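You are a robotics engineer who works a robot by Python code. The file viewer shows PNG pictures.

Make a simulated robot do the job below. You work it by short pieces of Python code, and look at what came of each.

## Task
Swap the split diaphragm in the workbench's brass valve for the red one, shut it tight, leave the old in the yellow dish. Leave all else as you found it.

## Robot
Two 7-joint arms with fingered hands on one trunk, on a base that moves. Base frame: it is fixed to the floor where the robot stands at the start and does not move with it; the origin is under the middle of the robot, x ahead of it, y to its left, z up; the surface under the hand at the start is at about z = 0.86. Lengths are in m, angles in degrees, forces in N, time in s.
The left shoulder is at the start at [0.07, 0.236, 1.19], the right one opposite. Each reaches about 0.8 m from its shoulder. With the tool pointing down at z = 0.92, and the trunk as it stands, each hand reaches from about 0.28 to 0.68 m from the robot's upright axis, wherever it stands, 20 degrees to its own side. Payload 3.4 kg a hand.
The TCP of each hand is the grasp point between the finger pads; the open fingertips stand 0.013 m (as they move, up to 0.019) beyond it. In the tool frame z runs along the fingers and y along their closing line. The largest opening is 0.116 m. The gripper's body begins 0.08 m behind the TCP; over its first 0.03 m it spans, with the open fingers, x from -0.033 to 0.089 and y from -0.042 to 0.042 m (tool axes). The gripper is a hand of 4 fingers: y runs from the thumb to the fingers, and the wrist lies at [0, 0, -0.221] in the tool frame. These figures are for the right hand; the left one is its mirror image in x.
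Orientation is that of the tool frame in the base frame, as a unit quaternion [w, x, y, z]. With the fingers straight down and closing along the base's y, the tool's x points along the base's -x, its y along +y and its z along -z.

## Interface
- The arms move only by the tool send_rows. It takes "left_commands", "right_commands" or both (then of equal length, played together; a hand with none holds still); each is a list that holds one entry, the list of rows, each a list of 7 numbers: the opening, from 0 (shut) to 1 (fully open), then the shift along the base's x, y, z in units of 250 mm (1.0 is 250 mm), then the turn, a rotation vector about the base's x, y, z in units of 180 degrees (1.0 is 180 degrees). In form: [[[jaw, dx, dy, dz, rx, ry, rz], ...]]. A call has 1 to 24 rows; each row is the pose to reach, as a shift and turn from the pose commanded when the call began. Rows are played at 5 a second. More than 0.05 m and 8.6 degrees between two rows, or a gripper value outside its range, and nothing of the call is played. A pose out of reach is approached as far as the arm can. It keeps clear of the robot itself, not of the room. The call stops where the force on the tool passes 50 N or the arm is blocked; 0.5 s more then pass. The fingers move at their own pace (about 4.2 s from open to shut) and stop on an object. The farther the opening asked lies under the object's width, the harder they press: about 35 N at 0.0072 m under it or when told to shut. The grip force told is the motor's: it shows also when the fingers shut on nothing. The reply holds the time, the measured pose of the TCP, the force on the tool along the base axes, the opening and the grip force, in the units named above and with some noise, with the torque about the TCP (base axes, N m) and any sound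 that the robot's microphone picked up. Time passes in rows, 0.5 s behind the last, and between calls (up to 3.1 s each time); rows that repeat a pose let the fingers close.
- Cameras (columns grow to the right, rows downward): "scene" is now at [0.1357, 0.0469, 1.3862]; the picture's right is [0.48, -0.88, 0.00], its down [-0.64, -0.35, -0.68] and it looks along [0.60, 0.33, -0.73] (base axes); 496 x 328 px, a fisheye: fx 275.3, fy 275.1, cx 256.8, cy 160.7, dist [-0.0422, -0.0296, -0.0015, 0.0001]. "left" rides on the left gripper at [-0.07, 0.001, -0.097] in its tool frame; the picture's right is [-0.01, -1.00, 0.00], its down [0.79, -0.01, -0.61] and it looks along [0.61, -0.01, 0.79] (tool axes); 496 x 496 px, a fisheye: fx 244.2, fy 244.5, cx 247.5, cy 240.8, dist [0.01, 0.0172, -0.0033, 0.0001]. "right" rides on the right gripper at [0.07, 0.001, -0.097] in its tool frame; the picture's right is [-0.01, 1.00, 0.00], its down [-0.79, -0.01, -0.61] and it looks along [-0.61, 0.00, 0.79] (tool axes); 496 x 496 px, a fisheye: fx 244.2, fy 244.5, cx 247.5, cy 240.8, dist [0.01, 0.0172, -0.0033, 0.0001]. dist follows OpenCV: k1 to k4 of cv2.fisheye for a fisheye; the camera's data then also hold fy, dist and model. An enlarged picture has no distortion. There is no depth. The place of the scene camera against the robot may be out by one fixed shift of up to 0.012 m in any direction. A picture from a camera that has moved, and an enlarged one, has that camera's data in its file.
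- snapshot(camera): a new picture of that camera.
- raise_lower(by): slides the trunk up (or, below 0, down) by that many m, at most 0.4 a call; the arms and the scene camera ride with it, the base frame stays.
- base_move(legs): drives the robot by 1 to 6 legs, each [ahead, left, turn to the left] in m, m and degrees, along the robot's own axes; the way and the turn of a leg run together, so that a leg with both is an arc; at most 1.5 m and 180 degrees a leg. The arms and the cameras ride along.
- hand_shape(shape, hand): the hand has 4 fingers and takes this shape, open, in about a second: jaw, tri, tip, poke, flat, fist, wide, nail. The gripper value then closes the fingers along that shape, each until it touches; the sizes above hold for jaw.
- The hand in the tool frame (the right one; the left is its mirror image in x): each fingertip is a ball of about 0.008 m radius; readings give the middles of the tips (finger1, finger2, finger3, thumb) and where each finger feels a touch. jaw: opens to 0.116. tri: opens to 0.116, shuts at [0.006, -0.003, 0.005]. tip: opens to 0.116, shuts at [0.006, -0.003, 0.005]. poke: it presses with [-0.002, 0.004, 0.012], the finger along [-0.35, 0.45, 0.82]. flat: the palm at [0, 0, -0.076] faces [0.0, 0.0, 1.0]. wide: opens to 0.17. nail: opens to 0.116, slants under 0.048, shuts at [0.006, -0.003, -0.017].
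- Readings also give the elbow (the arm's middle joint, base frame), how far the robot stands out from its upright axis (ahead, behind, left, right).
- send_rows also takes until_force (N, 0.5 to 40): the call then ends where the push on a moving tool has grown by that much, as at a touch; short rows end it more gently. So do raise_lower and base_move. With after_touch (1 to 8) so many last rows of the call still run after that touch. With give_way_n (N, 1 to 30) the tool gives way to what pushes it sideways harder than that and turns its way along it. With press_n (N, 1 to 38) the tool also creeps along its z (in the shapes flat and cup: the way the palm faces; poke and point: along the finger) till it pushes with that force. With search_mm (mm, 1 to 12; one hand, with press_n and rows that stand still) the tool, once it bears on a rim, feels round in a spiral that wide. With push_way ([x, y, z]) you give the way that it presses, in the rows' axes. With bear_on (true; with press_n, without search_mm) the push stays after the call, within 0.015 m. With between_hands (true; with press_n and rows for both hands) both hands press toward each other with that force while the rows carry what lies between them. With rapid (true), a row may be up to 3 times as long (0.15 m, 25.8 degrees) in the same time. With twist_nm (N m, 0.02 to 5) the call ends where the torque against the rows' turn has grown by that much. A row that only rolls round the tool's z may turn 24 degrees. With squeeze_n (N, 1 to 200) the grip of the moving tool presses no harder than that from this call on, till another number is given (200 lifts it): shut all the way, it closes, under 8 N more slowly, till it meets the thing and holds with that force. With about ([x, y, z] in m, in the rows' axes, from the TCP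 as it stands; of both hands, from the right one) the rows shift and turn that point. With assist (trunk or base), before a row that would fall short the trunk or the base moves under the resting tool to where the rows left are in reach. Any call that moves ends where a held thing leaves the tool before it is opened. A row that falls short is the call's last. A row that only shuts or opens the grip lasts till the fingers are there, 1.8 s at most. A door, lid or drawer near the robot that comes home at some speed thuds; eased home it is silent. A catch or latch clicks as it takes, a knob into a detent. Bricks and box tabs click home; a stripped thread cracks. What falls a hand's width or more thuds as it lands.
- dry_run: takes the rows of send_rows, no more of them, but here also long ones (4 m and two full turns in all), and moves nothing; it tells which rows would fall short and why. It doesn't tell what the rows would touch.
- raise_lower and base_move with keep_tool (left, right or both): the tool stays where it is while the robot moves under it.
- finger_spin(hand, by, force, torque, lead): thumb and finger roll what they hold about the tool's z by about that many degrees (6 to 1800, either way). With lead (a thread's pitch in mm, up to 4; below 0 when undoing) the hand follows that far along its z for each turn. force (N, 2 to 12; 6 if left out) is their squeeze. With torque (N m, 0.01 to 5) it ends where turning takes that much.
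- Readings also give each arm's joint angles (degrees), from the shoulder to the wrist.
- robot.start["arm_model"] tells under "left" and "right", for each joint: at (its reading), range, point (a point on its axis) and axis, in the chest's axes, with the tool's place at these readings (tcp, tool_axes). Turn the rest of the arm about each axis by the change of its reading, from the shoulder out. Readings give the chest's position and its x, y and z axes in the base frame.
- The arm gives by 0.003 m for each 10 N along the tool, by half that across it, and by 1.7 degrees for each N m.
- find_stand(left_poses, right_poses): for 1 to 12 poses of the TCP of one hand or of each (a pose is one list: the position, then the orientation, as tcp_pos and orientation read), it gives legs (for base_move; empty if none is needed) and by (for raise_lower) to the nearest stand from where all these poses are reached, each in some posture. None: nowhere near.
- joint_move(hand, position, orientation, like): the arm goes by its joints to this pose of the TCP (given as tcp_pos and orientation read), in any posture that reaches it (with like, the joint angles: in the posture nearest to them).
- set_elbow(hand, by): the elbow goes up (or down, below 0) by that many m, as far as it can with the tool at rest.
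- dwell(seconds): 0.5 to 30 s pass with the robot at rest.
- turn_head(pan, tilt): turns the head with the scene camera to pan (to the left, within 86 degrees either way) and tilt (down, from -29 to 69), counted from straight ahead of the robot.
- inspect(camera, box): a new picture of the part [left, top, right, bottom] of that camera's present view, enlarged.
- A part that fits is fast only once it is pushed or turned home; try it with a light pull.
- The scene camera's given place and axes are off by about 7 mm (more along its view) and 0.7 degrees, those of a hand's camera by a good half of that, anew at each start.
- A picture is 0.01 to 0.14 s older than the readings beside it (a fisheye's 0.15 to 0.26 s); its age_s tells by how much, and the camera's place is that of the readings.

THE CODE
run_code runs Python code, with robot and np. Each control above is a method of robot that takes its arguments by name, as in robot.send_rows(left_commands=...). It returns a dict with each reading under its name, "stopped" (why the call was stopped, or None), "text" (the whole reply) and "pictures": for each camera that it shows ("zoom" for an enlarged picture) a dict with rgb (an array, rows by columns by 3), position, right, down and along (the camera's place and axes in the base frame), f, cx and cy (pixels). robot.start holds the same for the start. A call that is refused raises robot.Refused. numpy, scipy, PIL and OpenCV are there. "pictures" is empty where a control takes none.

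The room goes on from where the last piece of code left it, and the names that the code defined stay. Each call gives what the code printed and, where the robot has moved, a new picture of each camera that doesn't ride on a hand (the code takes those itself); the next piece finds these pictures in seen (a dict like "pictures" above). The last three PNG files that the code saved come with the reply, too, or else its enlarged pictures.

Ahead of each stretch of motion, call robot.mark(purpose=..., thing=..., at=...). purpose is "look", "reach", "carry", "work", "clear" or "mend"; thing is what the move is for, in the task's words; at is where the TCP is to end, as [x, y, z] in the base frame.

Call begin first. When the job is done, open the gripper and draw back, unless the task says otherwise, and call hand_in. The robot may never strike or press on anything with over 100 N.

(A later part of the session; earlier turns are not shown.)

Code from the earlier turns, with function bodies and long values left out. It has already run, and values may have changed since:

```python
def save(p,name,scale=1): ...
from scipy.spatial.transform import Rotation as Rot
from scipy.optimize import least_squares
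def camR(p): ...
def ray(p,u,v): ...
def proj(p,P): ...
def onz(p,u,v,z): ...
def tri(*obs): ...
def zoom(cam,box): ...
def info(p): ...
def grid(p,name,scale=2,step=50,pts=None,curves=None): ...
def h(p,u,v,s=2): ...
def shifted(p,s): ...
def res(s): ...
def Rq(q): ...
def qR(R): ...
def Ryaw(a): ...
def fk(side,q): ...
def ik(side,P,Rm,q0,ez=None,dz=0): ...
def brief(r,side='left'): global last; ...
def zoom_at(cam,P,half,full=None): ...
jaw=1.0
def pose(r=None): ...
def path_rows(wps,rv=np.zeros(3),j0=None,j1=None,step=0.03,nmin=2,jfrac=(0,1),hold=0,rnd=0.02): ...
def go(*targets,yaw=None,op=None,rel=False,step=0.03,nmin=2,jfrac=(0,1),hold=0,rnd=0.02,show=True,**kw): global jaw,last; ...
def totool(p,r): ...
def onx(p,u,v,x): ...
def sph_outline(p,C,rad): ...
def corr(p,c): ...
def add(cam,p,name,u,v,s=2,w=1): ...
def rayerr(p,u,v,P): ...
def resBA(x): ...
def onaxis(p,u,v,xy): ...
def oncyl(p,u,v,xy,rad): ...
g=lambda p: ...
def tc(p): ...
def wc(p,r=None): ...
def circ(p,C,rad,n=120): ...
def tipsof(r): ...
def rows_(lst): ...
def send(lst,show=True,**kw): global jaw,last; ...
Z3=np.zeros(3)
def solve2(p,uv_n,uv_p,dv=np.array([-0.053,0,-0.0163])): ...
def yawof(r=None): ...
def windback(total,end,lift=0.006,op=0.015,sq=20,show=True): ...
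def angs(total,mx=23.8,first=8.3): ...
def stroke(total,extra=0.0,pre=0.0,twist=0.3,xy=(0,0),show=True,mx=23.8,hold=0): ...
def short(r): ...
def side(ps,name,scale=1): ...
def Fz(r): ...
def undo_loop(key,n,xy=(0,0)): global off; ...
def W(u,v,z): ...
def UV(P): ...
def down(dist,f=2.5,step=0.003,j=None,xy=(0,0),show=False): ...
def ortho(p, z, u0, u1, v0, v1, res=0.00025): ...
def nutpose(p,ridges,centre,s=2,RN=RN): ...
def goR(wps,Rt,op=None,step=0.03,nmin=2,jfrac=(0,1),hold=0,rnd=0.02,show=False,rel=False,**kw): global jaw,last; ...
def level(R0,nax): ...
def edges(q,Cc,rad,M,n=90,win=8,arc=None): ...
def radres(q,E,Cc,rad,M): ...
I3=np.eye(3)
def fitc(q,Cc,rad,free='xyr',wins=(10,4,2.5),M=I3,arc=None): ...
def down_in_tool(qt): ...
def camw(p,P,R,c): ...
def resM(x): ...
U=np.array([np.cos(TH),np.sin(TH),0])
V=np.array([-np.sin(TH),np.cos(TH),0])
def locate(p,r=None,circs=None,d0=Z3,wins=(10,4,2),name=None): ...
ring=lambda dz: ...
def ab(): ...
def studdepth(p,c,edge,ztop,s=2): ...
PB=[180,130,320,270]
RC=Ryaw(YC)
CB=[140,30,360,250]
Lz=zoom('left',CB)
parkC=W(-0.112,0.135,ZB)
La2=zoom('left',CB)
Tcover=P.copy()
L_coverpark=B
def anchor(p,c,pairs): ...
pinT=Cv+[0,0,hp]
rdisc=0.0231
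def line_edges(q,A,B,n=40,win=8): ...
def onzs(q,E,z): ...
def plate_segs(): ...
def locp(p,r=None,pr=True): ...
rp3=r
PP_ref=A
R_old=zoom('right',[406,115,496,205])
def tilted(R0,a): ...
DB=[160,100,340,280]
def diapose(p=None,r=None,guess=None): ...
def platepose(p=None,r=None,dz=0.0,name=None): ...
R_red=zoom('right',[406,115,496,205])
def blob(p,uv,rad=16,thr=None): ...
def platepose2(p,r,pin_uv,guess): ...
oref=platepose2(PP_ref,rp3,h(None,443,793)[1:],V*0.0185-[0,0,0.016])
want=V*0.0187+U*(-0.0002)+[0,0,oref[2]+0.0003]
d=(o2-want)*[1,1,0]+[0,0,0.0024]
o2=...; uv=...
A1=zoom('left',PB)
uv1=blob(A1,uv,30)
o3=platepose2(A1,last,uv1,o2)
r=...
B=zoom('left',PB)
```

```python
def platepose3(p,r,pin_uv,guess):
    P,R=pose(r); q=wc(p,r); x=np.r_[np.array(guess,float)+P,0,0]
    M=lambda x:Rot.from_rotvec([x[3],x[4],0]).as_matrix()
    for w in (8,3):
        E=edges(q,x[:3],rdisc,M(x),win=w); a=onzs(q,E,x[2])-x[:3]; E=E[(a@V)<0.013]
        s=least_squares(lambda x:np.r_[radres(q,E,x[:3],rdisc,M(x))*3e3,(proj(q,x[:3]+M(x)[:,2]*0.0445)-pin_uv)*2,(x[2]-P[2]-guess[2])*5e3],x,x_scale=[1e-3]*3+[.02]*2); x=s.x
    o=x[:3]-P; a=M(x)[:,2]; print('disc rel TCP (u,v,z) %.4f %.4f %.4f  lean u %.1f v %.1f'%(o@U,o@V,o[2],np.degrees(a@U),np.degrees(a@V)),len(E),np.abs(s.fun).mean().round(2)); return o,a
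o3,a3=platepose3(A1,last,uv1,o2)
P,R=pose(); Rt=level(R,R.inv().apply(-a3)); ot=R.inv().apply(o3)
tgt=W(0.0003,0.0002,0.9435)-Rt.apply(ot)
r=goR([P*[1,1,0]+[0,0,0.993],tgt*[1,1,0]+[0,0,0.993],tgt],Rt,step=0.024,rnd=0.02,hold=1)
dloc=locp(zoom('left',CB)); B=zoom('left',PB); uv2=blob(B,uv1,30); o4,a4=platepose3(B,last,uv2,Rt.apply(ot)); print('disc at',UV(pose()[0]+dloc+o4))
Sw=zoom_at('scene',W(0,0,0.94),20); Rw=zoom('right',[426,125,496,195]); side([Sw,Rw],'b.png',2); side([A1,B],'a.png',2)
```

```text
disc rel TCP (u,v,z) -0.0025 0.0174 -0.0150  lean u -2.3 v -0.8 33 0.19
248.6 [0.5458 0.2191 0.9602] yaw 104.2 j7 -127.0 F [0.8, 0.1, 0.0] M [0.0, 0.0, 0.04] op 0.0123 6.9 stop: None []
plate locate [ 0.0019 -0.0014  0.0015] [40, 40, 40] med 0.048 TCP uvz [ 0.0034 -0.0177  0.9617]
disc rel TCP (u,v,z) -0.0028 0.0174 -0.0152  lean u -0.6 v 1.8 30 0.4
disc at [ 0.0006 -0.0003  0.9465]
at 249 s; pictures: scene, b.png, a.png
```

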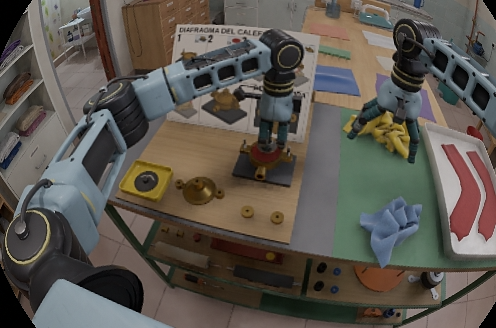

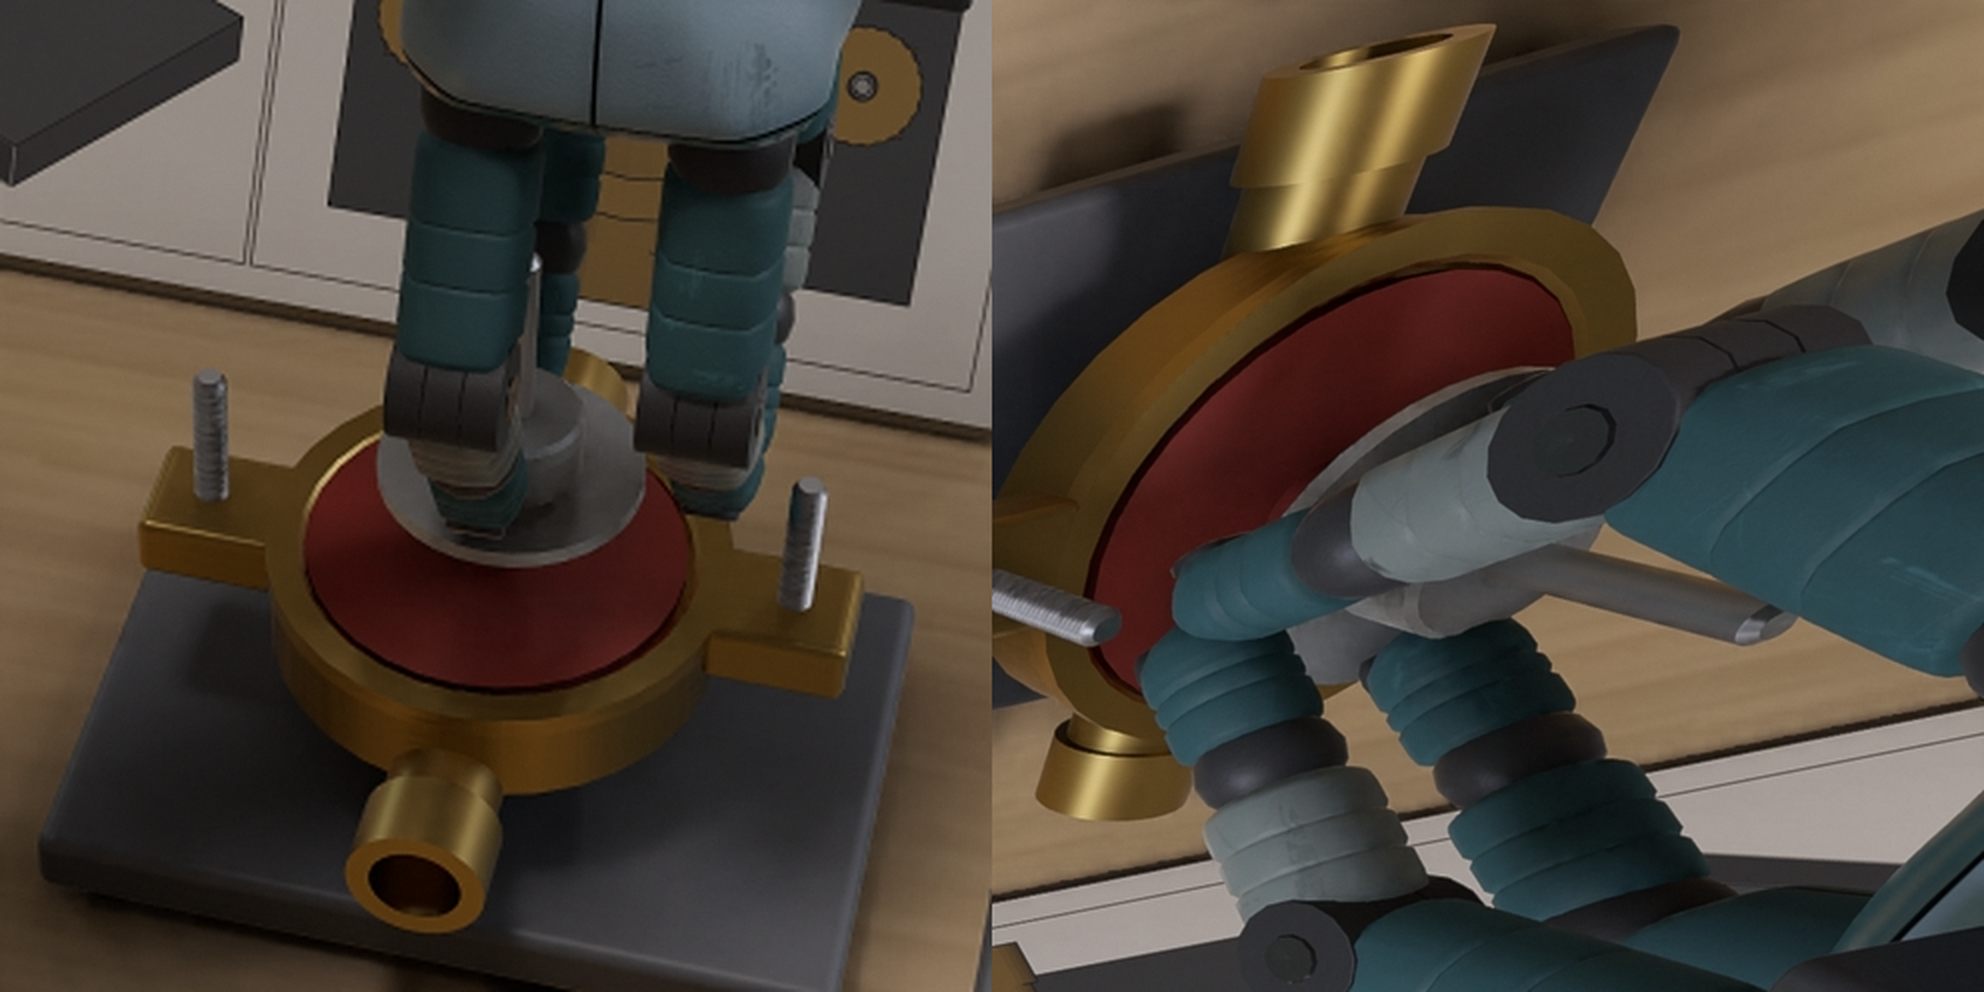

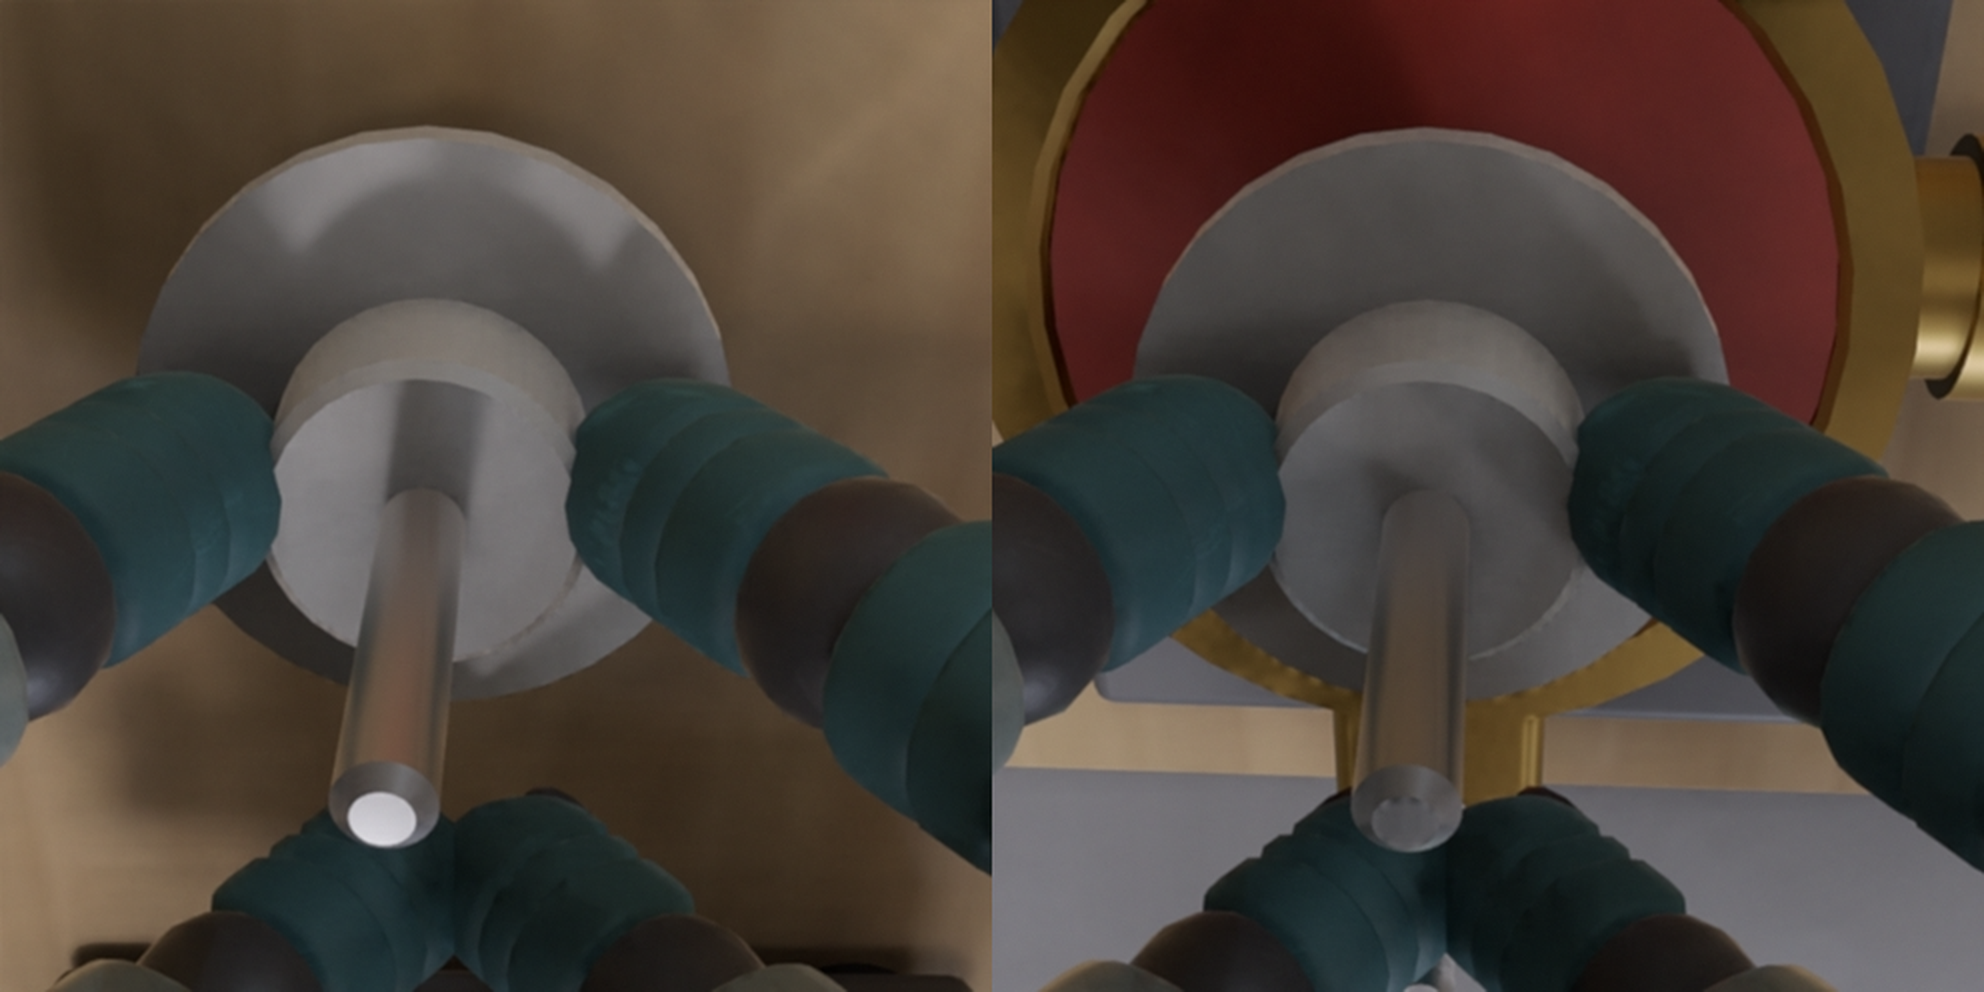

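```python
import inspect as _i
pL=zoom('left',DB); pS=zoom_at('scene',W(0,0,0.94),40); pR=zoom('right',[406,115,496,205])
grid(pL,'a.png'); grid(pS,'b.png'); grid(pR,'c.png')
```

```text
at 249 s; pictures: a.png, b.png, c.png
```

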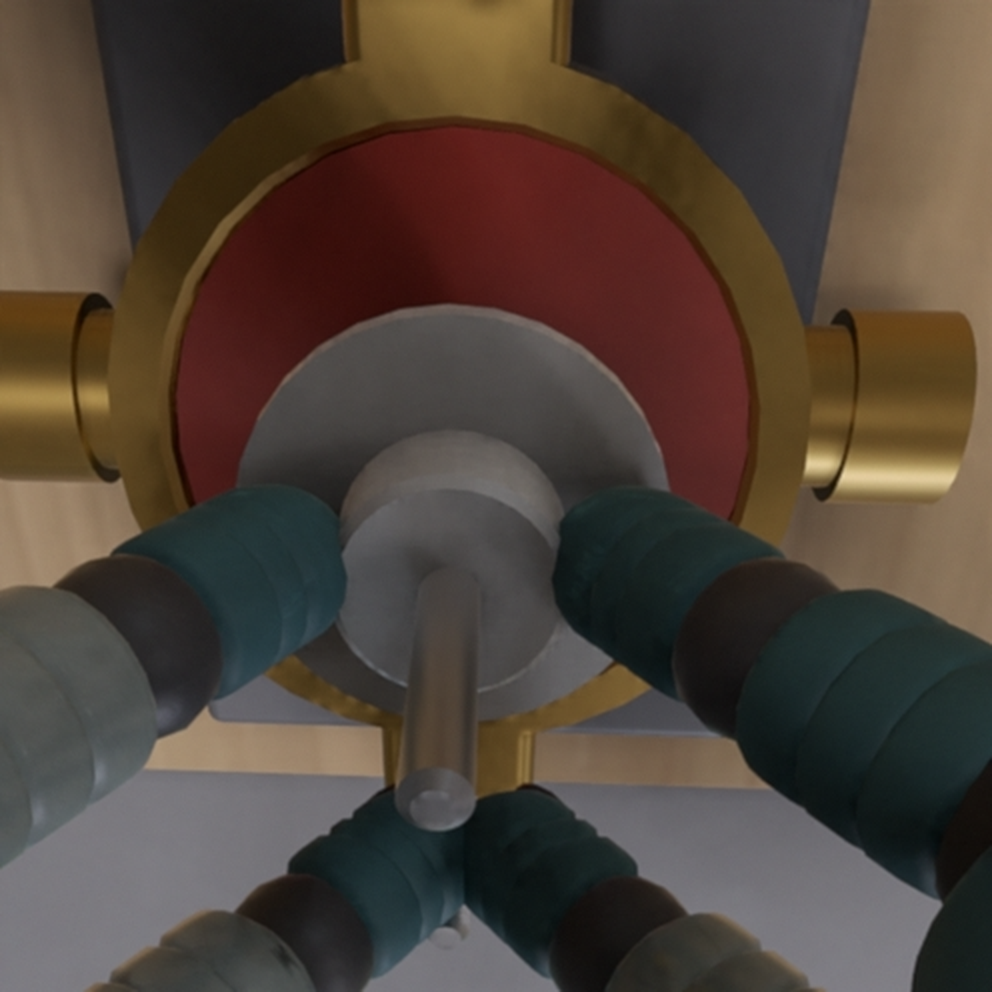

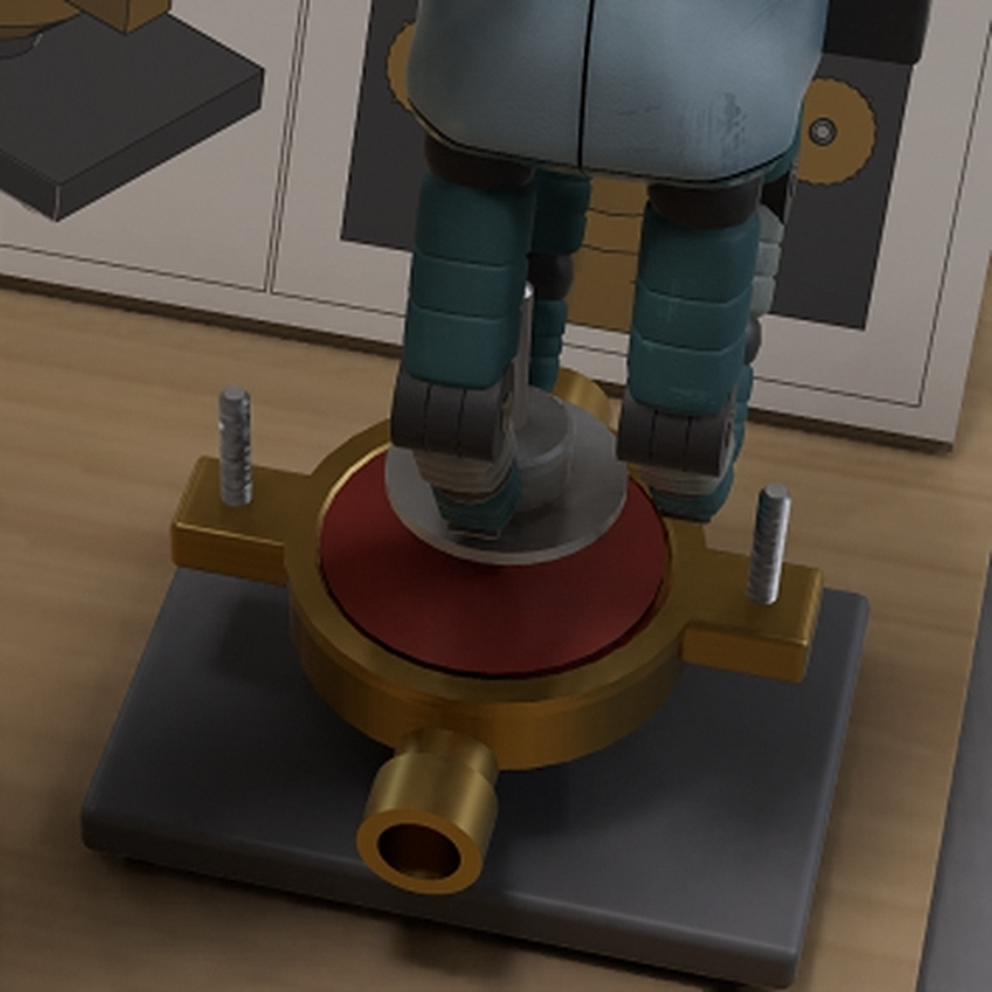

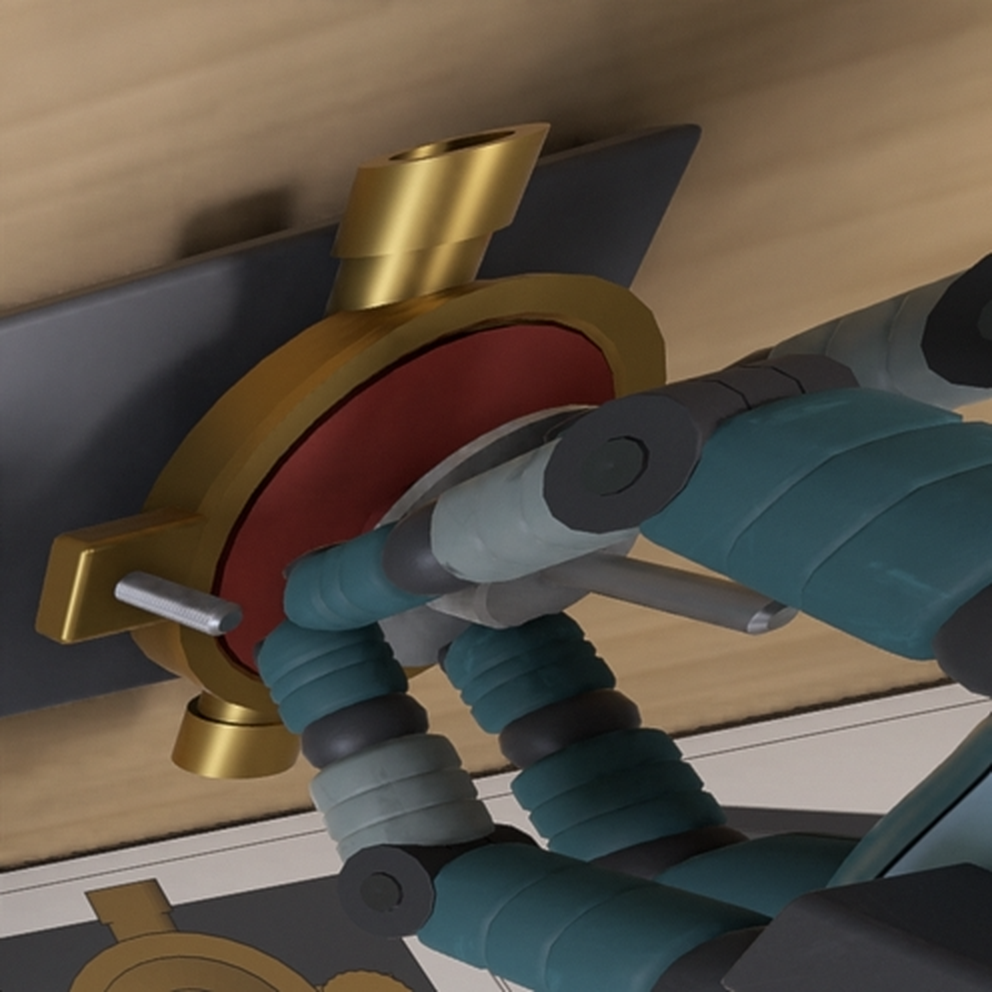

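```python
P,R=pose()
robot.mark(purpose='carry',thing='pin plate',at=[float(P[0]),float(P[1]),0.943])
xy=-0.0009*U[:2]+0.0005*V[:2]
r=down(0.021,f=3,xy=xy,show=True)
d=locp(zoom('left',CB))
pL=zoom('left',PB); pS=zoom_at('scene',W(0,0,0.94),40); pR=zoom('right',[406,115,496,205])
grid(pL,'a.png'); grid(pS,'b.png'); grid(pR,'c.png')
```

```text
clock: 249.9
left_tcp_pos: [0.5449, 0.2197, 0.9531]
left_orientation: [0.019, 0.789, -0.614, -0.005]
left_force: [0.5, -0.5, -0.8]
left_moment: [0.01, -0.03, 0.01]
left_opening: 0.0128
left_finger_force: 6.9
left_shape: tip
left_fingertips: [[-0.0189, 0.019, 0.0042], [0.0192, 0.0057, 0.0046], [0.0188, -0.0045, 0.0039], [-0.0187, -0.0163, 0.0034]]
left_touch: [[-0.0172, 0.0127, 0.0043], -, -, [-0.018, -0.0099, 0.0045]]
left_joint angles: [76.3, 39.6, -72.2, 80.5, 80.1, -97.3, -126.9]
left_elbow: [0.2918, 0.3878, 1.1464]
left joints allow a turn about the tool's z of: [40.0, -300.0]
robot x, y, heading: [0.0019, 0.001, -0.1]
chest position: [0.0042, 0.0006, 1.193]
stopped in row 4 (left hand): the force on the tool changed by as much as was asked; the commanded pose now lies on the row's line, as far along as the tool got
STOPPED: stopped in row 4 (left hand): the force on the tool changed by as much as was asked; the commanded pose now lies on the row's line, as far along as the tool got
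plate locate [ 0.0015 -0.0018 -0.0016] [40, 40, 40] med 0.006 TCP uvz [ 0.0022 -0.0172  0.9515]
at 250 s; pictures: scene, a.png, b.png, c.png
```

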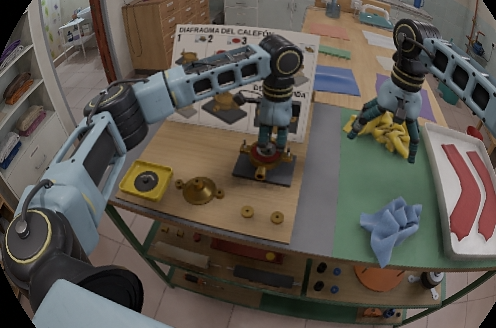

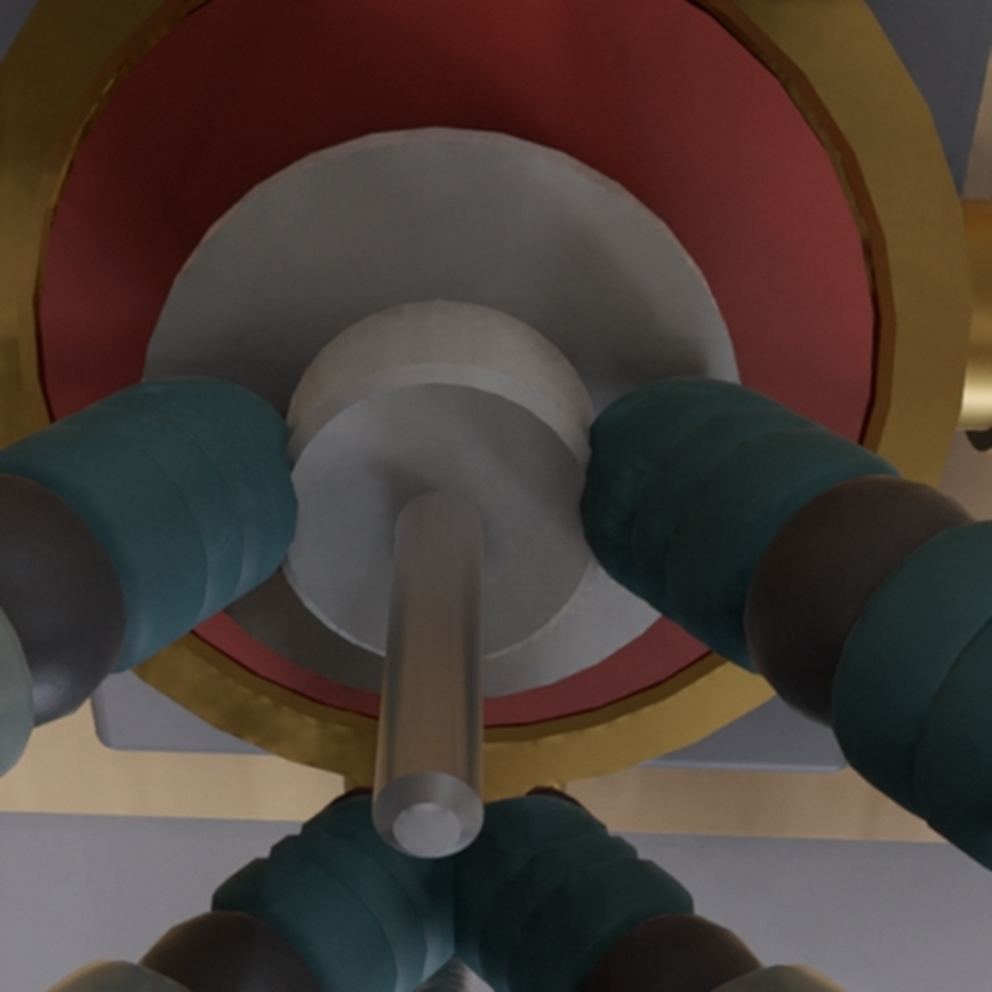

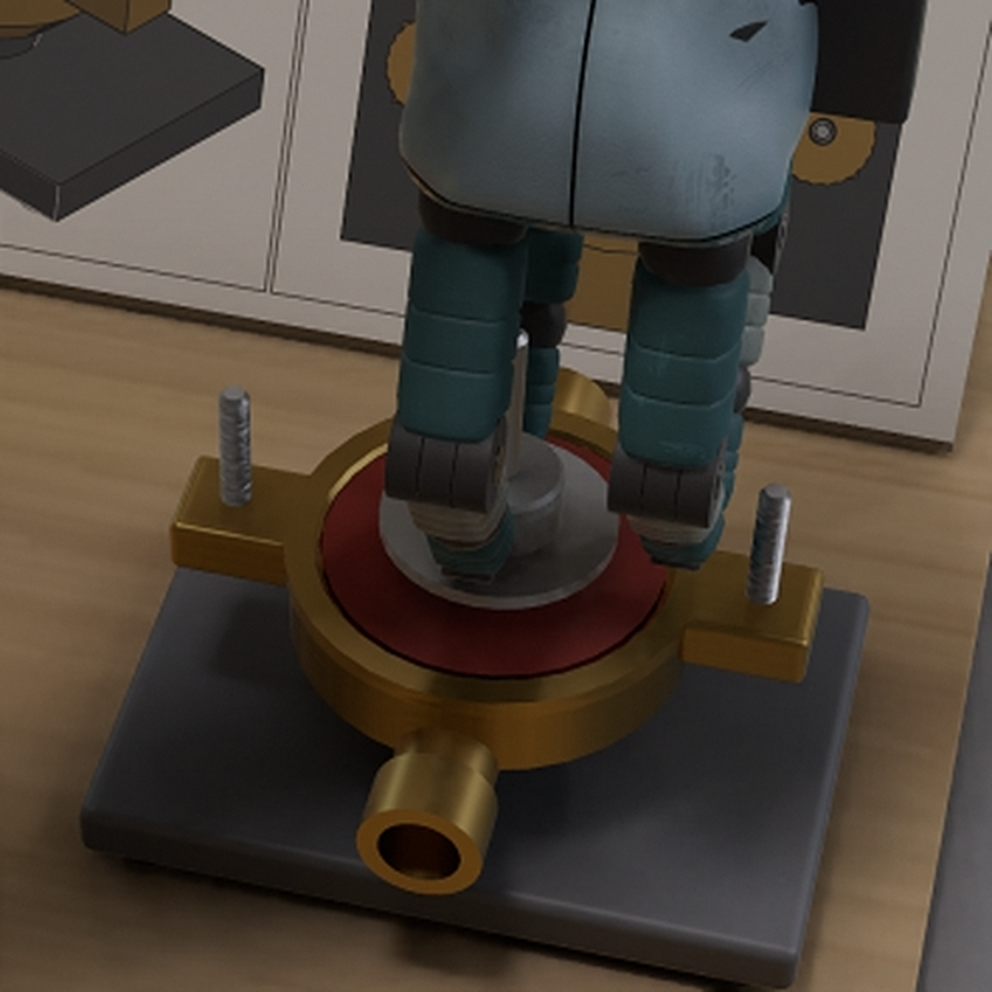

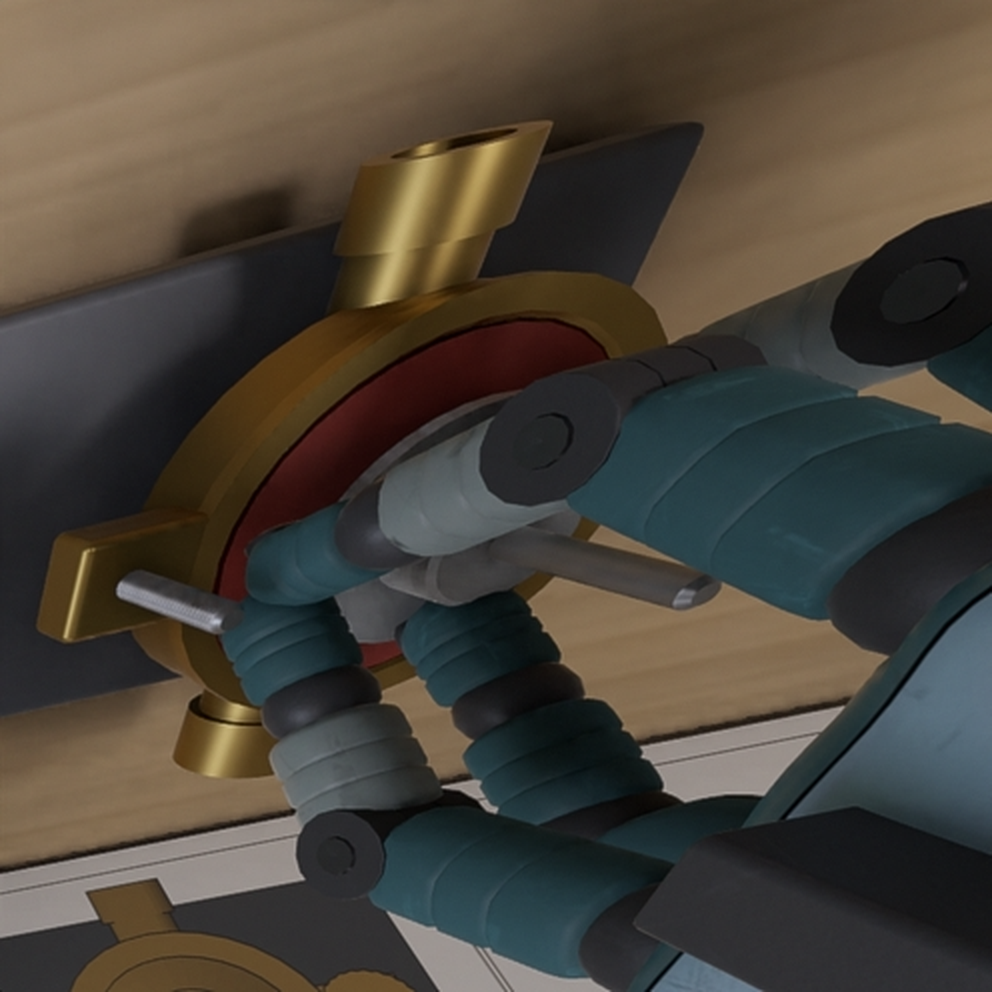

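```python
P,R=pose()
o,a=platepose3(pL,last,np.array(h(pL,428,828)[1:]),W(-0.0028,0.0174,-0.0154)-W(0,0,0))
print('disc',UV(P+d+o))
pD=zoom('left',DB); q=shifted(wc(pD),d)
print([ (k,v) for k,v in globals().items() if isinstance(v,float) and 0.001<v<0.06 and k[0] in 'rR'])
grid(pD,'a.png')
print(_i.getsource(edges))
```

```text
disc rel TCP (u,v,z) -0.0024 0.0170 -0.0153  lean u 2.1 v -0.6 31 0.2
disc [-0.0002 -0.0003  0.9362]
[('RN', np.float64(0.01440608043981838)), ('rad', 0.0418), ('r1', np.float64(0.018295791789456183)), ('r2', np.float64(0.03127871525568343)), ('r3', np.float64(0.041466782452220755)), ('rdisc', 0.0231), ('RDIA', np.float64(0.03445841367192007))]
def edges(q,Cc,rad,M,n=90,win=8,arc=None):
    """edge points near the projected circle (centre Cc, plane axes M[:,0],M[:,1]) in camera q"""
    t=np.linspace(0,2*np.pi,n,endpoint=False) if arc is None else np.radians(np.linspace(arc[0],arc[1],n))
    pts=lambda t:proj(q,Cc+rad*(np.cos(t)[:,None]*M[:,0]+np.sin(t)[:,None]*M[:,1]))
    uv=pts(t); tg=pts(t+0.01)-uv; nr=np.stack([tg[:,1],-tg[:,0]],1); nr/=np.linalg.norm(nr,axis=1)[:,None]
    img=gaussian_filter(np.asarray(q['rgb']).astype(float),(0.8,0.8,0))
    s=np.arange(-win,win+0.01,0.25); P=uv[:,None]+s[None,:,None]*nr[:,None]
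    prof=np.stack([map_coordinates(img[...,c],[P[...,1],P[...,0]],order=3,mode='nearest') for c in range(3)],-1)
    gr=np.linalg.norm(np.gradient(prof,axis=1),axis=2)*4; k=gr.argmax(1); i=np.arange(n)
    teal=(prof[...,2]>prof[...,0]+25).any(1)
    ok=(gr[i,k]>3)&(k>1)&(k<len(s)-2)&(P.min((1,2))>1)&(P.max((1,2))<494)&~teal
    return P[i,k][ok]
at 250 s; pictures: a.png
```

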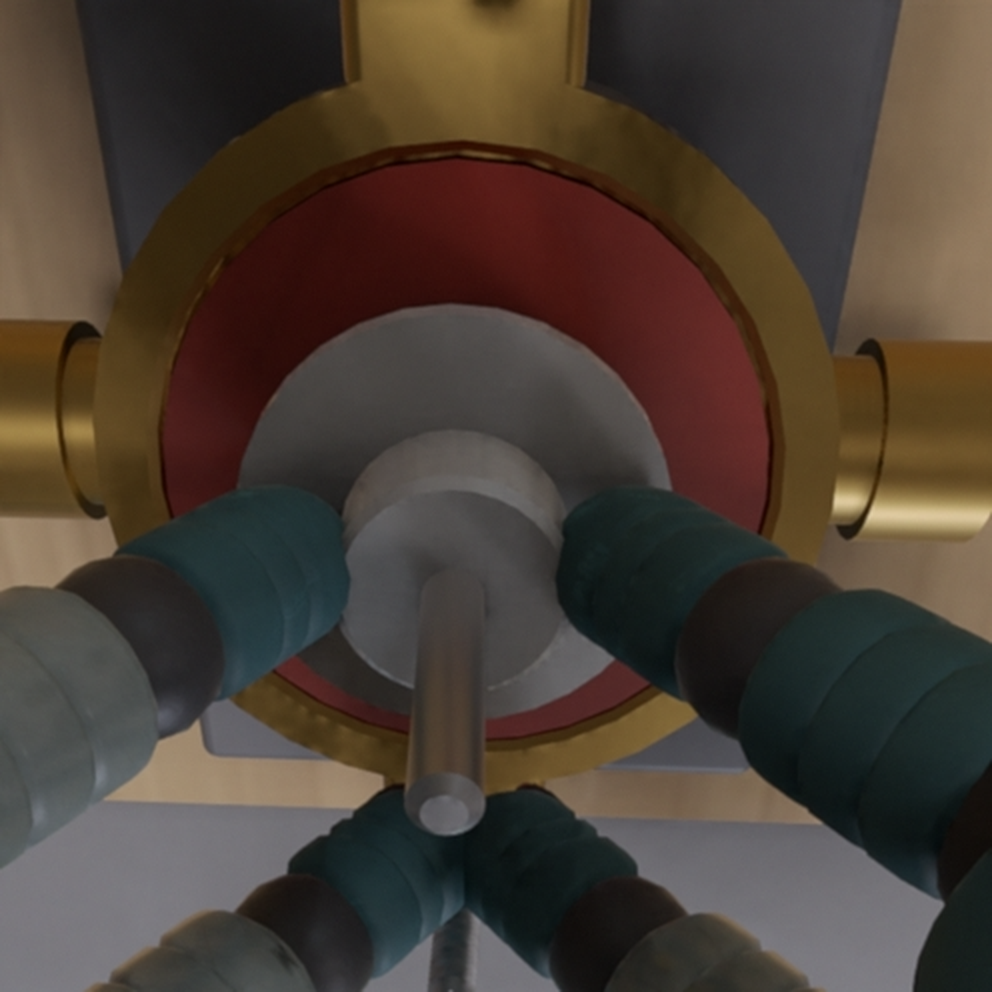

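```python
xy=0.0000*U[:2]+0.0003*V[:2]
r=down(0.012,f=5,xy=xy,show=True)
d=locp(zoom('left',CB))
pL=zoom('left',PB); pS=zoom_at('scene',W(0,0,0.94),40); pR=zoom('right',[406,115,496,205])
grid(pL,'a.png'); grid(pS,'b.png'); grid(pR,'c.png')
```

```text
clock: 251.6
left_tcp_pos: [0.5469, 0.2193, 0.9448]
left_orientation: [0.018, 0.79, -0.613, -0.006]
left_force: [-0.3, -0.3, 0.7]
left_moment: [0.0, -0.02, -0.01]
left_opening: 0.0127
left_finger_force: 6.7
left_shape: tip
left_fingertips: [[-0.0189, 0.019, 0.0042], [0.0192, 0.0057, 0.0046], [0.0188, -0.0045, 0.0039], [-0.0187, -0.0163, 0.0034]]
left_touch: [[-0.0175, 0.0139, 0.0041], -, -, [-0.017, -0.0112, 0.0057]]
left_joint angles: [75.5, 39.4, -72.4, 80.0, 79.5, -96.5, -127.3]
left_elbow: [0.2952, 0.3931, 1.1424]
left joints allow a turn about the tool's z of: [40.0, -310.0]
robot x, y, heading: [0.0019, 0.001, -0.1]
chest position: [0.0041, 0.0006, 1.1929]
stopped in row 4 (left hand): the force on the tool changed by as much as was asked; the commanded pose now lies on the row's line, as far along as the tool got
STOPPED: stopped in row 4 (left hand): the force on the tool changed by as much as was asked; the commanded pose now lies on the row's line, as far along as the tool got
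plate locate [ 0.0009 -0.0004 -0.0008] [40, 40, 40] med 0.005 TCP uvz [ 0.0038 -0.0166  0.944 ]
at 252 s; pictures: scene, a.png, b.png, c.png
```

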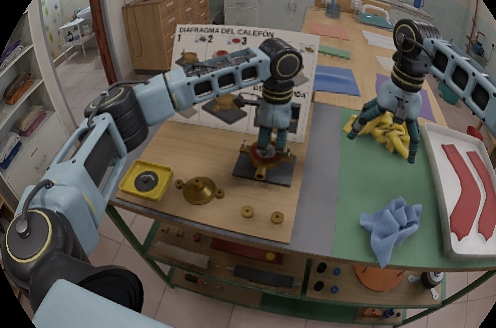

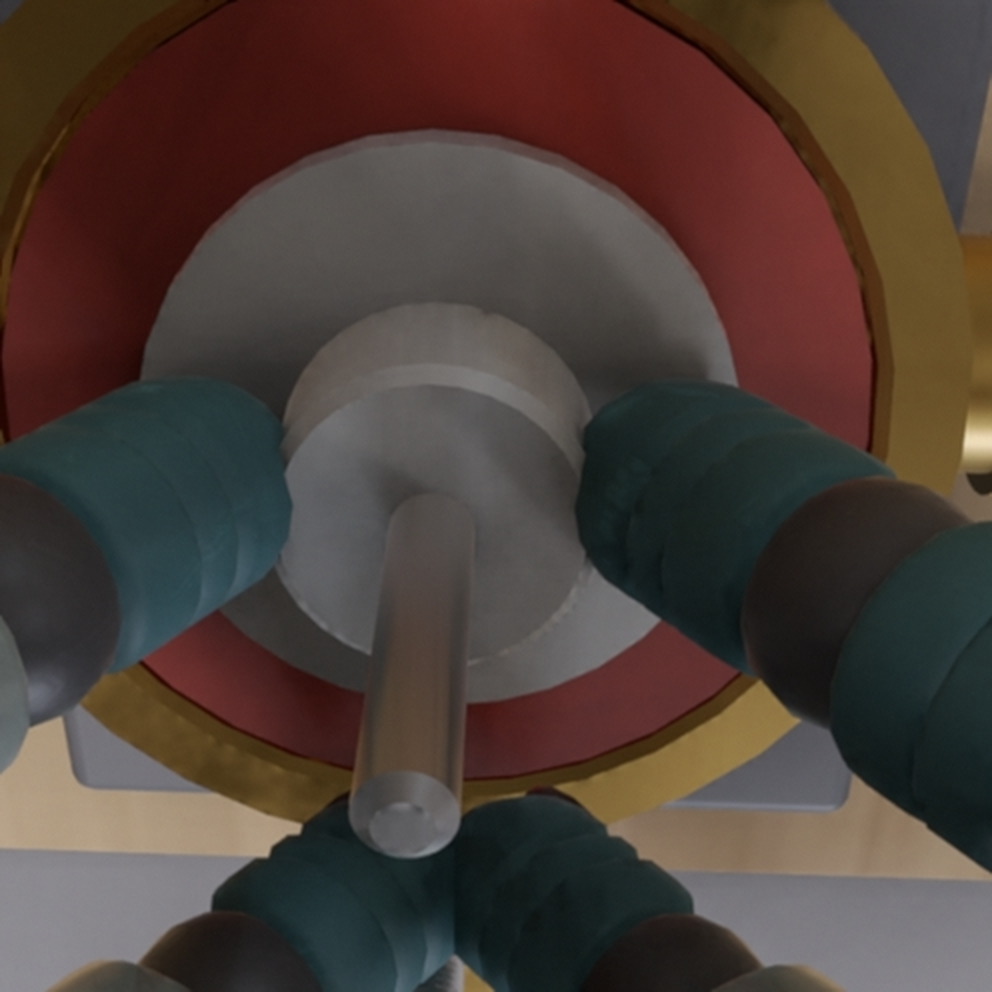

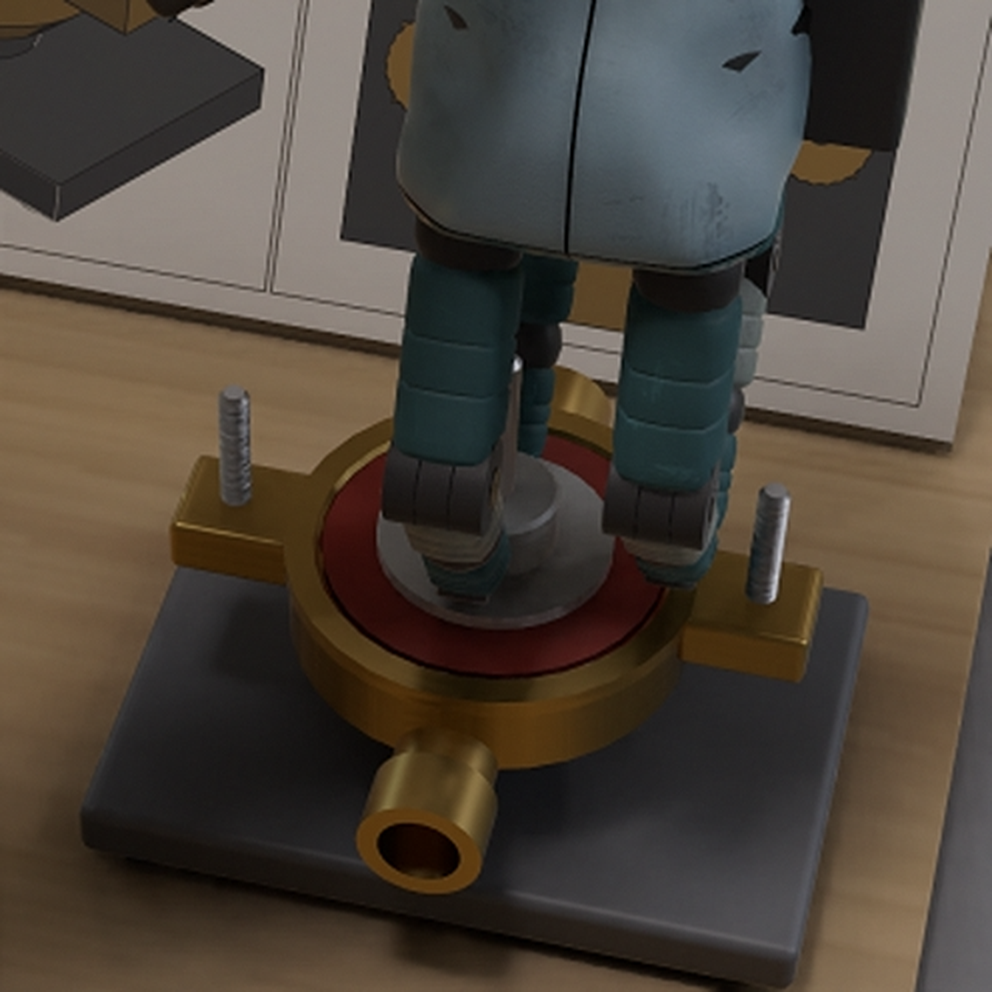

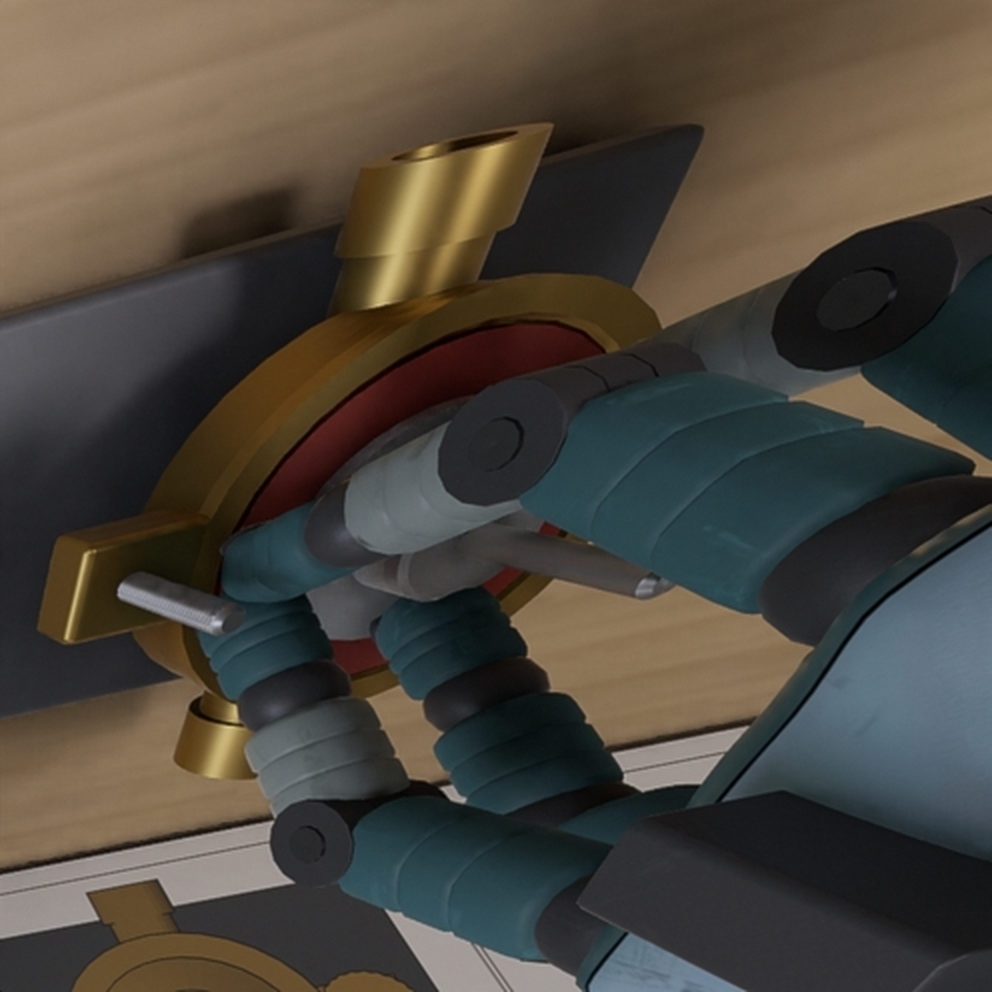

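```python
P,R=pose()
o,a=platepose3(pL,last,np.array(h(pL,404,828)[1:]),W(-0.0028,0.0174,-0.0157)-W(0,0,0))
print('disc',UV(P+d+o))
q=shifted(wc(pL),d); print('pin top',UV(onz(*h(q,404,828),0.9728)),'orig',UV(pinT))
grid(L_coverpark,'a.png'); grid(Lz,'b.png'); grid(La2,'c.png')
print(Tcover,parkC)
```

```text
disc rel TCP (u,v,z) -0.0027 0.0165 -0.0155  lean u 0.7 v -0.4 29 0.32
disc [ 0.0011 -0.0001  0.9286]
pin top [ 0.0016 -0.0007  0.9728] orig [0.     0.     0.9728]
[0.4033 0.3196 0.9035] [0.3983 0.3374 0.8665]
at 252 s; pictures: a.png, b.png, c.png
```

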